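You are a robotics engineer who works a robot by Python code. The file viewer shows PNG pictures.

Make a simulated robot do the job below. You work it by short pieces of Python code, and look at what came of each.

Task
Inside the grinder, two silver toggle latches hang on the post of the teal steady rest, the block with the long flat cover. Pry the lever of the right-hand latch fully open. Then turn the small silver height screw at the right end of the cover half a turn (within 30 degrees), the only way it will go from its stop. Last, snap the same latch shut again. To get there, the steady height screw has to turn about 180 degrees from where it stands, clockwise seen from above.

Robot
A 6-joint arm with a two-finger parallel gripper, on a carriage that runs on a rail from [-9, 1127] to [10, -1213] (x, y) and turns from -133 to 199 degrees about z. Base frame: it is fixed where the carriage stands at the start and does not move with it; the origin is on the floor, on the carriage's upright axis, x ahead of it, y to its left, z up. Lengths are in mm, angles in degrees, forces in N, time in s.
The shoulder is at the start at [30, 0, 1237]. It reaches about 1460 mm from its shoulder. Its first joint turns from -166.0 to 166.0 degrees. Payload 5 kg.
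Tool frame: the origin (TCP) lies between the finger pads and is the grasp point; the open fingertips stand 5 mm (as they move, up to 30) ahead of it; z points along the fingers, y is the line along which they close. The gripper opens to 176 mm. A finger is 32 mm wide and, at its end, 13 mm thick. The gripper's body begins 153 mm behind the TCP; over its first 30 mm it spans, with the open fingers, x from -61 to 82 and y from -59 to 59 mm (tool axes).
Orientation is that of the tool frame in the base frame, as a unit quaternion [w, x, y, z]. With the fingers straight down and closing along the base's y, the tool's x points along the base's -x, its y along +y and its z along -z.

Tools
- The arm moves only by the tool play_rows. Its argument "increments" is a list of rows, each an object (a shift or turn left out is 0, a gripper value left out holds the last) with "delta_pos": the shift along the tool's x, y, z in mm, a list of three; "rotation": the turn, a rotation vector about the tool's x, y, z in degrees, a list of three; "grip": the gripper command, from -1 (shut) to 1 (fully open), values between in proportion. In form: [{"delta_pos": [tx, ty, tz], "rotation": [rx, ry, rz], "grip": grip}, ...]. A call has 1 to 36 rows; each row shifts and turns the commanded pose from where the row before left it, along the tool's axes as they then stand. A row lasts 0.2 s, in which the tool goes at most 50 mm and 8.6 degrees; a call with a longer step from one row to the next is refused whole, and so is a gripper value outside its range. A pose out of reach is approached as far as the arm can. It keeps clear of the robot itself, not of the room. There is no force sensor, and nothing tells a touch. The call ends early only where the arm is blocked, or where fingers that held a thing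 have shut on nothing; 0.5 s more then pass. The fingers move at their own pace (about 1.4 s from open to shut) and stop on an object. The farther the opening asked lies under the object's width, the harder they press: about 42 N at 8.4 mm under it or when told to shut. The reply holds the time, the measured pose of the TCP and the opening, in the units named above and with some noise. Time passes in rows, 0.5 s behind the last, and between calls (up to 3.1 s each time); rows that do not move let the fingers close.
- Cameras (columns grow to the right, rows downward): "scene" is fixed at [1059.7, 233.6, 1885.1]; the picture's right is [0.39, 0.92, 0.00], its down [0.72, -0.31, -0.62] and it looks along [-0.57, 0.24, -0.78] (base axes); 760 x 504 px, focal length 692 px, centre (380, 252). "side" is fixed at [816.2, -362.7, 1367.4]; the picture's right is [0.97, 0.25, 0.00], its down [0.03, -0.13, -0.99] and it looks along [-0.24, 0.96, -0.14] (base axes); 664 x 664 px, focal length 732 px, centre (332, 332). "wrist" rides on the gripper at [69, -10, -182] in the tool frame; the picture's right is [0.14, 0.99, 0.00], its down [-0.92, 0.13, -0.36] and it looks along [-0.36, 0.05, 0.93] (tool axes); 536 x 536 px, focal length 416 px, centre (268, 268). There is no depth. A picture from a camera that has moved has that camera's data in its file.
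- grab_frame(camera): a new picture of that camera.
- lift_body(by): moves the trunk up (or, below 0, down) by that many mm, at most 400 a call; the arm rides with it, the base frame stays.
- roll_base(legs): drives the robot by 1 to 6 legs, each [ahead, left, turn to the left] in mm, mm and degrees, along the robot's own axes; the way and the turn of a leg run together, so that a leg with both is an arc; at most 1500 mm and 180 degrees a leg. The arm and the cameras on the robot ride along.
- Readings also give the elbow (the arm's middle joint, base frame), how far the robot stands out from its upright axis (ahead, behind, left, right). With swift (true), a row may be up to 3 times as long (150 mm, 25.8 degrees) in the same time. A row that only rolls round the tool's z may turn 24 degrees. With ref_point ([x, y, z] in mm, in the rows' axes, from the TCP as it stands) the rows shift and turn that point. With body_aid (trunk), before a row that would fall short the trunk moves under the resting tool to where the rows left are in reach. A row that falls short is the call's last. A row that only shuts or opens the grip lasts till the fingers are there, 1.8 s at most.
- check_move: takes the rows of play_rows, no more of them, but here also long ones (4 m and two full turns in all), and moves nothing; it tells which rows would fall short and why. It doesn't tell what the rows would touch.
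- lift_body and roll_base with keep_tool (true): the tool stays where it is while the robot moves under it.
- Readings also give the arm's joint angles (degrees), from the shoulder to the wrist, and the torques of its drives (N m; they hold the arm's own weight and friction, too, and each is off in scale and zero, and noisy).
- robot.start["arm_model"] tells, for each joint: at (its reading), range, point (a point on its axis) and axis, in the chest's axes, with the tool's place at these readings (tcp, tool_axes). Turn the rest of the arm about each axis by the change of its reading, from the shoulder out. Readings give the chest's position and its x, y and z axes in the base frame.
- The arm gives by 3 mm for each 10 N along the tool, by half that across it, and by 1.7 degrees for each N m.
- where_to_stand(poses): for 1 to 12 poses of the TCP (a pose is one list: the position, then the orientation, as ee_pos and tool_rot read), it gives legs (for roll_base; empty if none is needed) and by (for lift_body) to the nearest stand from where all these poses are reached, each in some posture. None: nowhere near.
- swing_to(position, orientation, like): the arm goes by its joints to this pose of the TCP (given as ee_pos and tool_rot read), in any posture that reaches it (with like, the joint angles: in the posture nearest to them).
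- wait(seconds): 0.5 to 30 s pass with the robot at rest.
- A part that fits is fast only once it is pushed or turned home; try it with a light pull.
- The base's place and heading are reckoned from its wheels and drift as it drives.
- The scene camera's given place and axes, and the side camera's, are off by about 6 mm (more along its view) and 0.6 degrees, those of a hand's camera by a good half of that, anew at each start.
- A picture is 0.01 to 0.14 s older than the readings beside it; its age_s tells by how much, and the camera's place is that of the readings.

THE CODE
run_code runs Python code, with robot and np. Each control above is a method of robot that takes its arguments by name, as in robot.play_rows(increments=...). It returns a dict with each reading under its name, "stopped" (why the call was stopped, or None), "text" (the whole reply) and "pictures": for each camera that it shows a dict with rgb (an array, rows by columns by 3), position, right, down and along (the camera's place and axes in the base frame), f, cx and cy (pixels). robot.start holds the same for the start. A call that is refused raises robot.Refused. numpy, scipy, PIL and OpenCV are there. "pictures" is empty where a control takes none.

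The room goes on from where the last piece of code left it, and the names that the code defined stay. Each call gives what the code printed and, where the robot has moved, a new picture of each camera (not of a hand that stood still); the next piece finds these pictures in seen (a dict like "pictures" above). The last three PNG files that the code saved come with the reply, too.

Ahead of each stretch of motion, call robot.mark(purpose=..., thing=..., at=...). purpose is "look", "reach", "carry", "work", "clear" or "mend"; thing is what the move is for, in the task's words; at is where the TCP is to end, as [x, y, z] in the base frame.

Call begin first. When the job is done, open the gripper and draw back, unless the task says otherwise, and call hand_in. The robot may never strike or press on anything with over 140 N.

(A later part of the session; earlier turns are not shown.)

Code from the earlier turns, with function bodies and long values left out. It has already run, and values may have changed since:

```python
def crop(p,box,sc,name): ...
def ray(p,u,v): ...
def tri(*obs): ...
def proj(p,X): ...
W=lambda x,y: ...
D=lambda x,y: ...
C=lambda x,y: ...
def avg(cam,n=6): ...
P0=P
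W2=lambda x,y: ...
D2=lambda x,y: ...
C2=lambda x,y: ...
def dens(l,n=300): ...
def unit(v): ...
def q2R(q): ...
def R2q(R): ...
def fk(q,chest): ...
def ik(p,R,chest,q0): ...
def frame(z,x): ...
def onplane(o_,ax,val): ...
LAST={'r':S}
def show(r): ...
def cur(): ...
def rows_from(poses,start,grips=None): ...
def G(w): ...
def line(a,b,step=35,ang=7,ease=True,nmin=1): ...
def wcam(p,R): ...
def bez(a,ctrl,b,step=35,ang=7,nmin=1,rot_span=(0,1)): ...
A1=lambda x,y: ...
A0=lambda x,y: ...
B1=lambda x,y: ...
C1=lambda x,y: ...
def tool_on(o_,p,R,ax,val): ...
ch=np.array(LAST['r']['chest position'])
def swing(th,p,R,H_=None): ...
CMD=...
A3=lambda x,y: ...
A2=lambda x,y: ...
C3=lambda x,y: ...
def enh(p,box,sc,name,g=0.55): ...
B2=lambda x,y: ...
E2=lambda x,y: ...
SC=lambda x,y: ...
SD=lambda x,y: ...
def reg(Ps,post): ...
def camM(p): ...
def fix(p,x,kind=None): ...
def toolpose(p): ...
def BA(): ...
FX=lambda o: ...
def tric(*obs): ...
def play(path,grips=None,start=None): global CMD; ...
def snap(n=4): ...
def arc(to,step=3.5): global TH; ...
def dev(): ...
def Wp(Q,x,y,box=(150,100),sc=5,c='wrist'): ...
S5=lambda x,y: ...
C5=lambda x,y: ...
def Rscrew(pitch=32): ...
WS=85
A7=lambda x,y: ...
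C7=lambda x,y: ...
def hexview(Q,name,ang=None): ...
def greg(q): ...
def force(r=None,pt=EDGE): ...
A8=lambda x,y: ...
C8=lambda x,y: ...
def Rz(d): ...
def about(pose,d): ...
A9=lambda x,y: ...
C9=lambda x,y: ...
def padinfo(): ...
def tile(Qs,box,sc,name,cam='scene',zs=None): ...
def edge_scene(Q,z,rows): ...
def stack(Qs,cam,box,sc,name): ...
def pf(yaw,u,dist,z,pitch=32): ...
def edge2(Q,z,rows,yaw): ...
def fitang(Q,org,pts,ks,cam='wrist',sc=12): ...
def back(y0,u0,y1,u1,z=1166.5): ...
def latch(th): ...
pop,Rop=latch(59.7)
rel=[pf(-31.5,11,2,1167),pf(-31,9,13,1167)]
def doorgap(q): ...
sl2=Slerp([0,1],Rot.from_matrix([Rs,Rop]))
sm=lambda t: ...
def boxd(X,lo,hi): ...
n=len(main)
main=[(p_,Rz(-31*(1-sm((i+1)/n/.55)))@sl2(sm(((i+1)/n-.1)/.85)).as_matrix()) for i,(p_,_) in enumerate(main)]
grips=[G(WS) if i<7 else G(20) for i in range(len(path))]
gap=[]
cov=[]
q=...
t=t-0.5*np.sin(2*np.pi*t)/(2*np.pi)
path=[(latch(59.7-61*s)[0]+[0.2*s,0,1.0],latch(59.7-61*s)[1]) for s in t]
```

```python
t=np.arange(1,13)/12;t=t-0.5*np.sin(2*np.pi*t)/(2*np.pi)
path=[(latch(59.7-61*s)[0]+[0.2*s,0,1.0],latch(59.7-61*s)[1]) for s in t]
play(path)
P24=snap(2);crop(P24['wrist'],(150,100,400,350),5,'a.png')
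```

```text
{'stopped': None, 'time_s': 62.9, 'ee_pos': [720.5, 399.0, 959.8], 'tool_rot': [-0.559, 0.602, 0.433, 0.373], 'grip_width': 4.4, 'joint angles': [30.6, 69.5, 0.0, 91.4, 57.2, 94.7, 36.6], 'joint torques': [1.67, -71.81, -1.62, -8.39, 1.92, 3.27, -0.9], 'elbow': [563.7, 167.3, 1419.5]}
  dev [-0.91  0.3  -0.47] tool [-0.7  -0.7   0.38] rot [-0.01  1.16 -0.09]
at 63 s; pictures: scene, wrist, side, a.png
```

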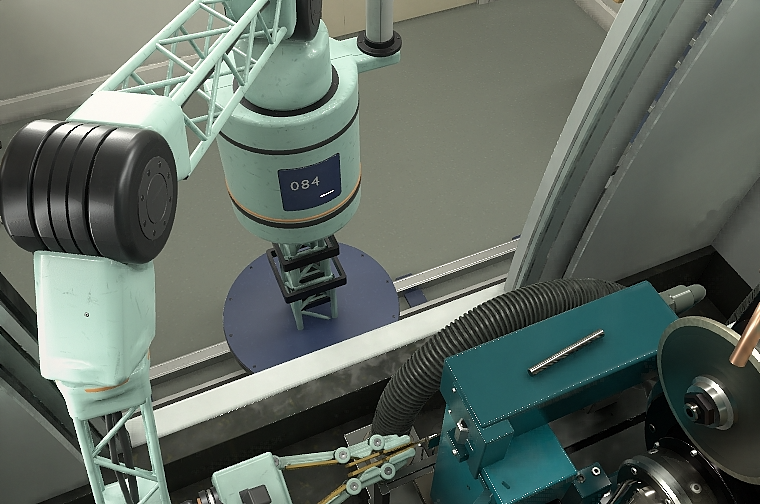

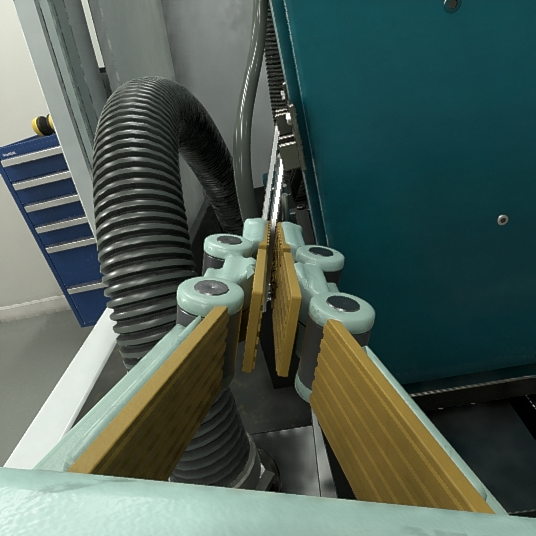

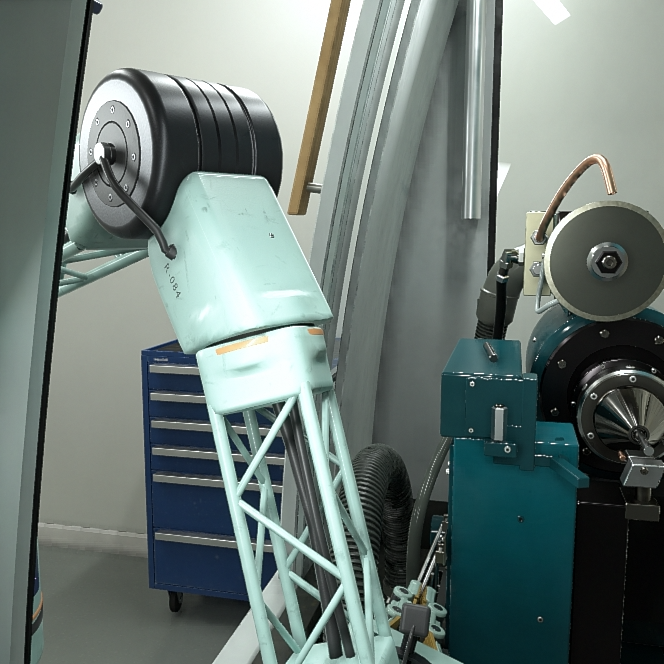

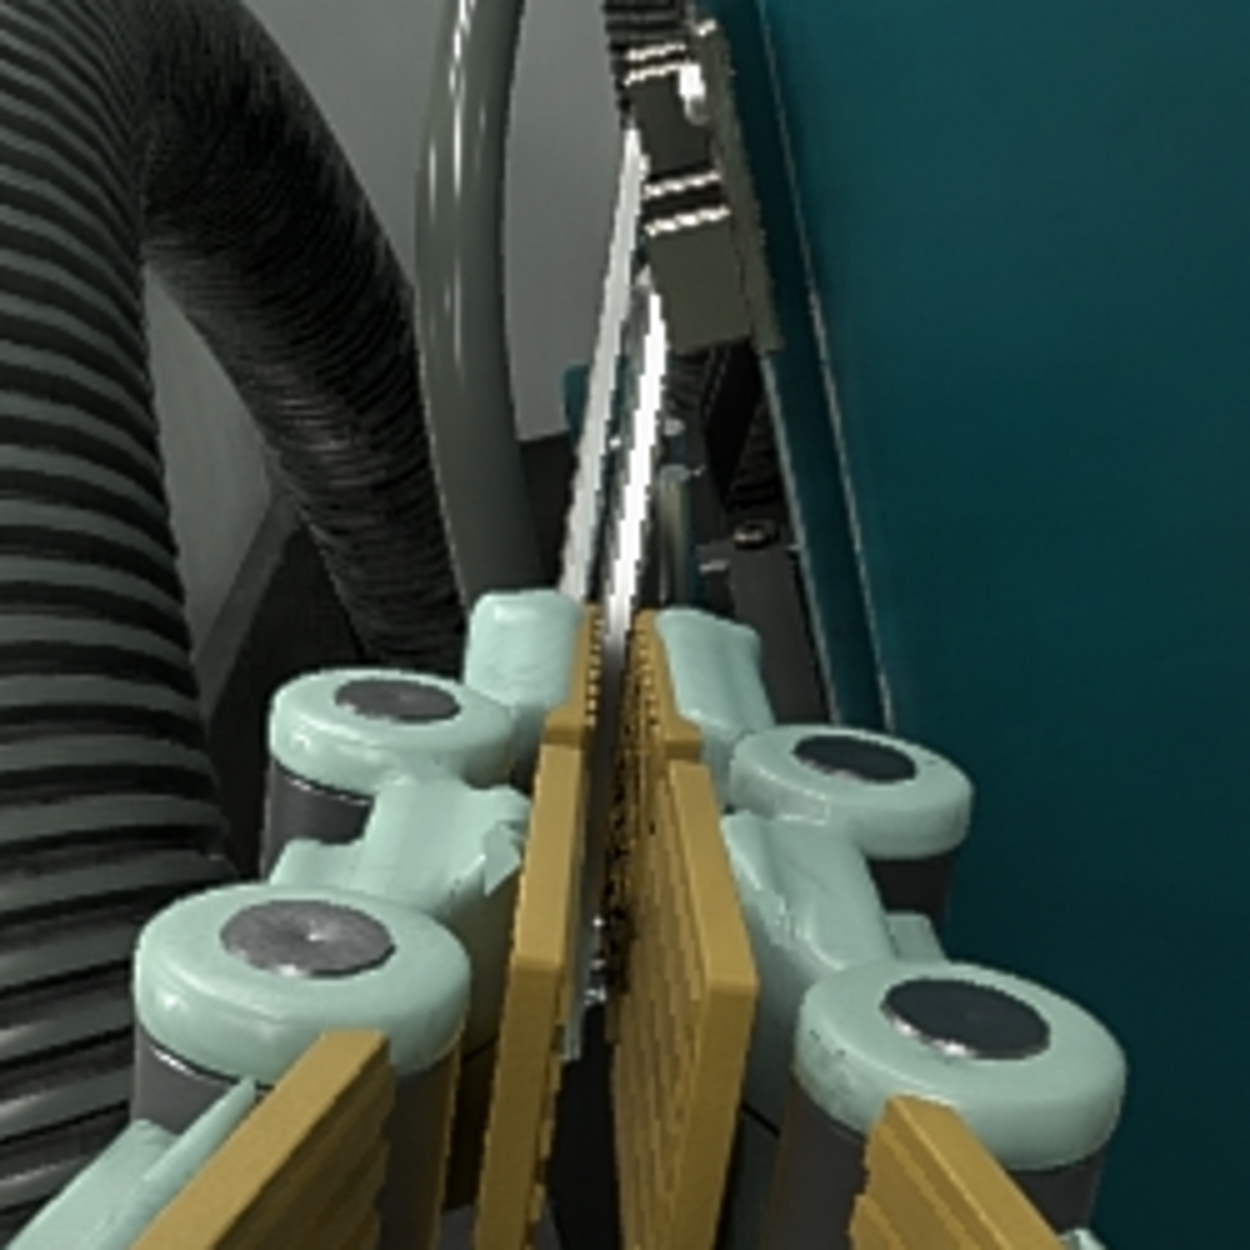

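```python
pe=np.array([660,325,1130.]);Re=frame([-.05,.42,-.9],[-.65,.65,.35])
path=bez(CMD,[[724,325,975]],(pe,Re),step=30,ang=7.5,rot_span=(.1,1))
n=len(path);grips=[G(16) if i<n*.55 else 1.0 for i in range(n)]
q=LAST['r']['joint angles'];gap=[];cov=[]
for i,(p_,R_) in enumerate(path):
    q,_=ik(p_,R_,ch,q);gap.append(doorgap(q));w=16 if grips[i]<1 else 176
    cov.append(min(boxd(p_+R_@[sx,sy*(w/2+29),sz],[735,431,900],[900,720,1212]) for sx in(-16,16) for sy in(-1,1) for sz in(-30,10)))
print(np.round(gap),np.round(cov),[np.round(p_+28*R_[:,2]) for p_,R_ in path[:6]])
t=robot.check_move(increments=rows_from(path,CMD,grips))['text'];print(t)
if t.startswith('every') and min(gap)>88 and min(cov)>20:
    robot.mark(purpose='clear',thing='lever of the right-hand latch',at=list(pe))
    play([CMD]+path,[G(16)]+grips)
    P25=snap(3);tile([P0,P25],(385,330,560,640),4,'a.png',cam='side');tile([P0,P25],(380,320,620,480),3,'b.png')
```

```text
[109. 103. 100.  99.  99. 101. 104. 109. 116. 125. 133. 142. 150. 158.
 165. 172.] [30. 39. 47. 54. 60. 65. 69. 71. 73. 45. 40. 35. 31. 26. 23. 19.] [array([721., 418., 960.]), array([720., 408., 964.]), array([718., 399., 968.]), array([715., 390., 975.]), array([711., 381., 983.]), array([706., 372., 994.])]
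every row is in reach
at 63 s; pictures: scene, wrist, side
```

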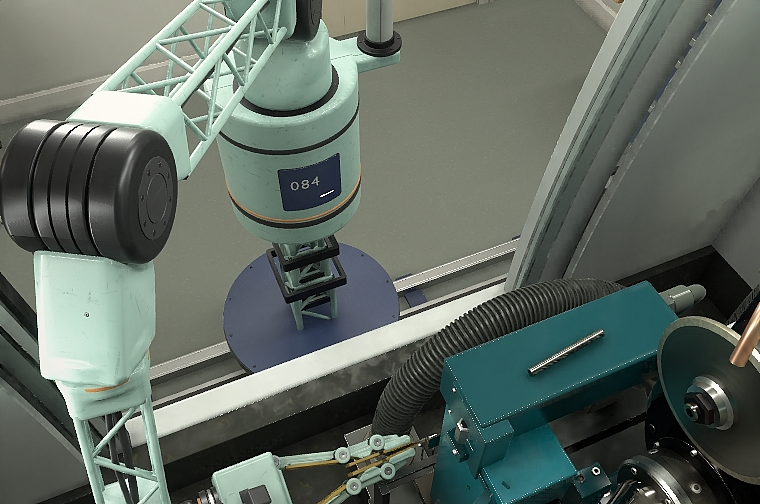

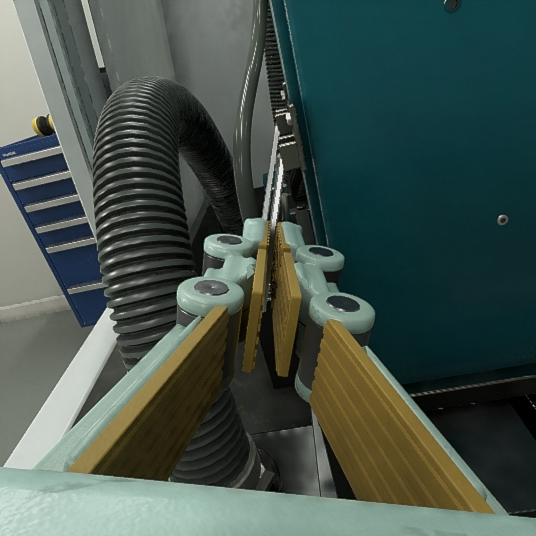

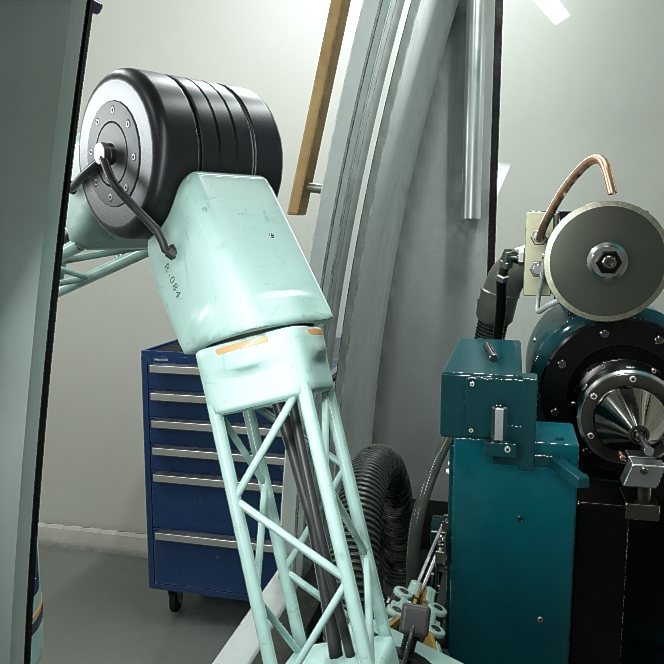

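```python
pe=np.array([655,285,1120.]);Re=frame([-.12,.3,-.94],[-.2,.92,.33])
path=bez(CMD,[[727,345,968],[712,315,1025]],(pe,Re),step=30,ang=7.5,rot_span=(.12,1))
n=len(path);grips=[G(16) if i<n*.5 else 1.0 for i in range(n)]
q=LAST['r']['joint angles'];gap=[];cov=[]
for i,(p_,R_) in enumerate(path):
    q,_=ik(p_,R_,ch,q);gap.append(doorgap(q));w=16 if grips[i]<1 else 176
    cov.append(min(boxd(p_+R_@[sx,sy*(w/2+29),sz],[735,431,900],[900,720,1212]) for sx in(-16,16) for sy in(-1,1) for sz in(-30,10)))
print(np.round(gap),np.round(cov),[np.round(p_+28*R_[:,2]) for p_,R_ in path[:4]],[np.round(p_+R_@[-16,105,10]) for p_,R_ in path[n//2:]])
t=robot.check_move(increments=rows_from(path,CMD,grips))['text'];print(t)
if t.startswith('every') and min(gap)>88 and min(cov)>20:
    robot.mark(purpose='clear',thing='lever of the right-hand latch',at=list(pe))
    play([CMD]+path,[G(16)]+grips)
    P25=snap(3);tile([P0,P25],(385,330,560,640),4,'a.png',cam='side');tile([P0,P25],(380,320,620,480),3,'b.png')
```

```text
[108. 101.  96.  93.  93.  95. 100. 109. 120. 132. 144. 156. 167. 178.] [ 32.  43.  54.  64.  74.  83.  91.  91.  94.  96.  98.  99. 100. 101.] [array([721., 416., 960.]), array([722., 404., 964.]), array([720., 392., 969.]), array([717., 380., 977.])] [array([ 797.,  318., 1011.]), array([ 790.,  312., 1030.]), array([ 783.,  307., 1048.]), array([ 776.,  304., 1064.]), array([ 770.,  301., 1077.]), array([ 764.,  299., 1089.]), array([ 759.,  297., 1100.])]
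every row is in reach
{'stopped': None, 'time_s': 66.6, 'ee_pos': [655.8, 286.2, 1118.1], 'tool_rot': [-0.141, 0.616, 0.771, 0.081], 'grip_width': 175.6, 'joint angles': [24.2, 32.7, 0.0, 106.2, 15.8, 55.7, 42.6], 'joint torques': [1.65, -53.18, -1.04, -14.92, 0.41, 0.84, -0.37], 'elbow': [381.7, 325.0, 1759.8]}
  dev [ 0.8  1.2 -1.9] tool [0.34 1.15 2.06] rot [-0.21 -0.17 -0.07]
at 67 s; pictures: scene, wrist, side, a.png, b.png
```

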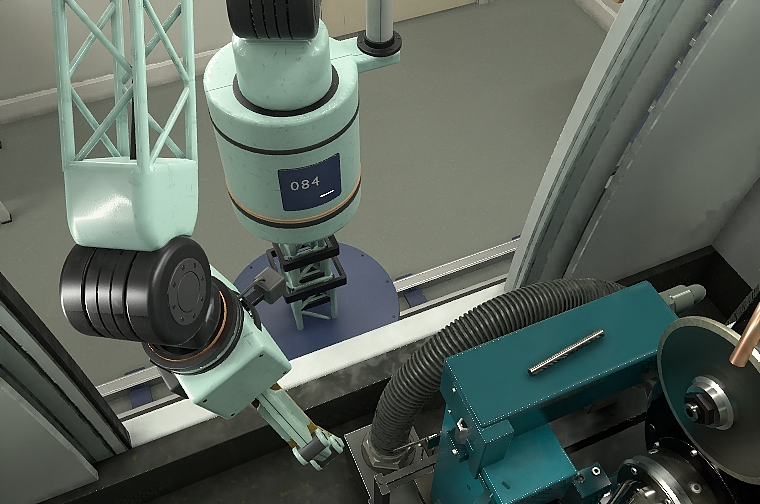

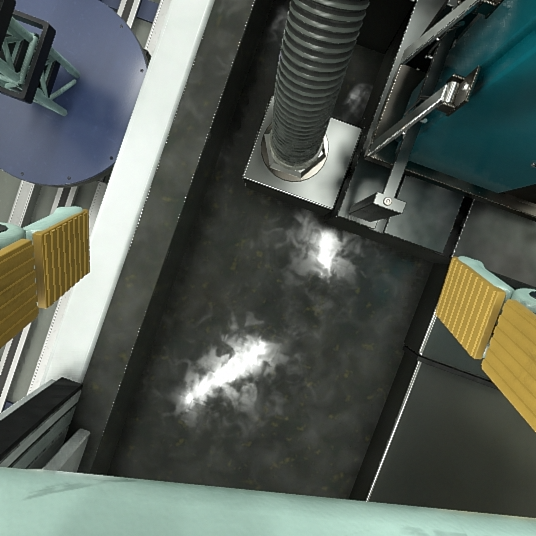

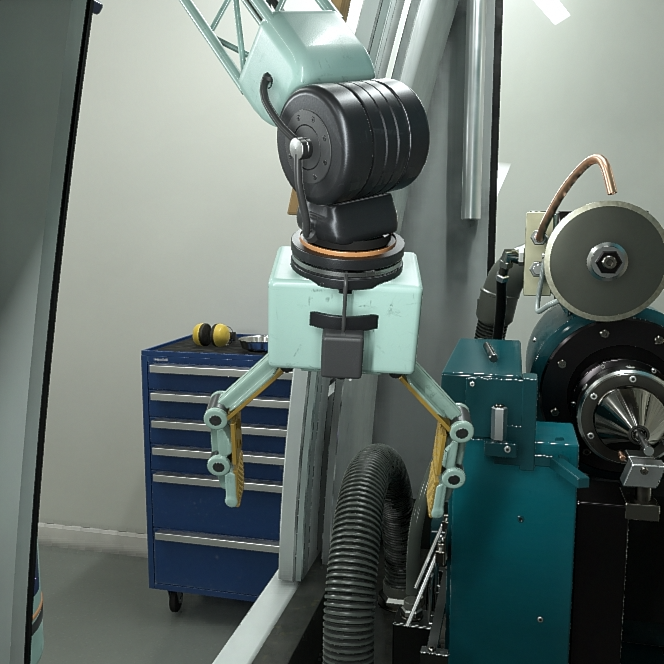

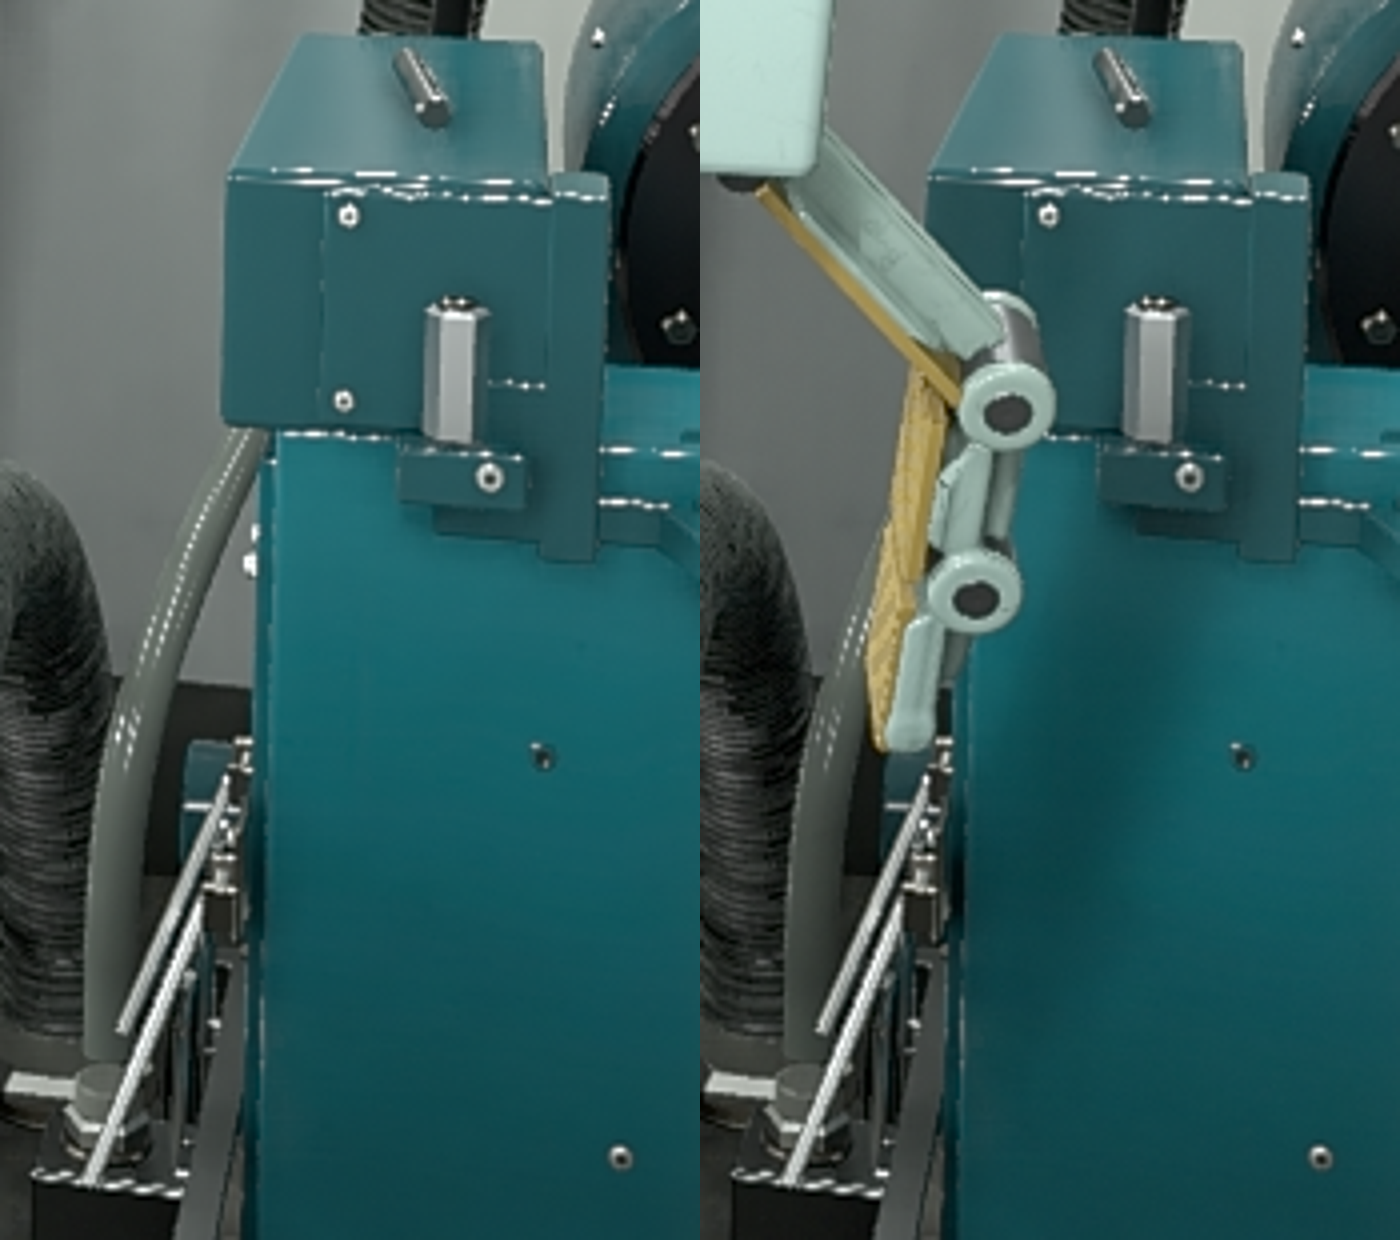

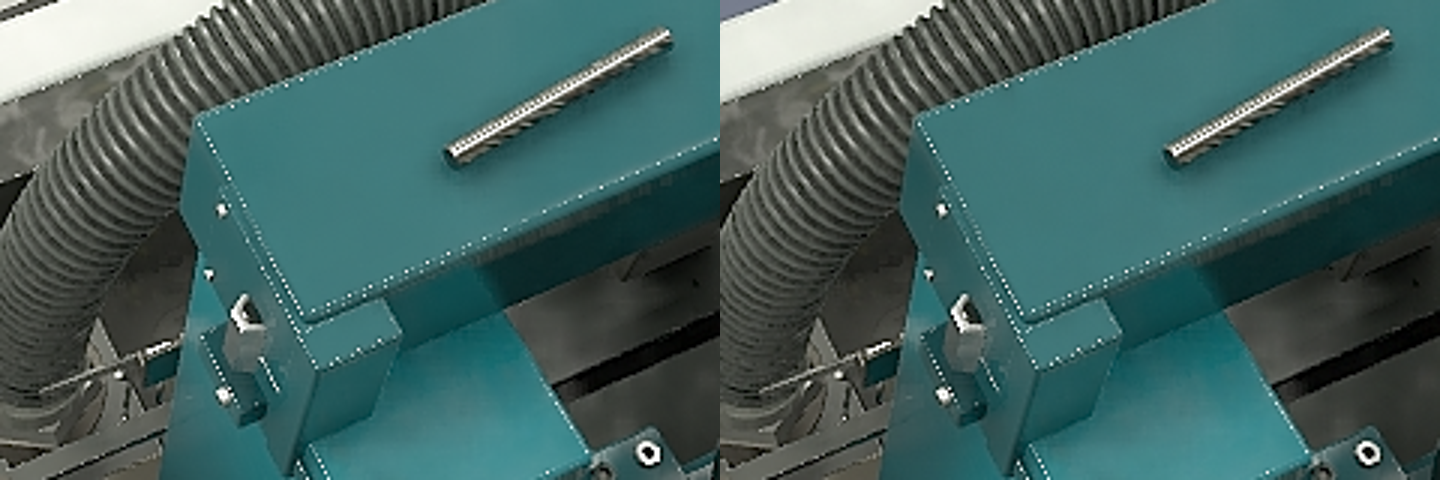

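Request:
hand_in()

```text
Handed in.
```

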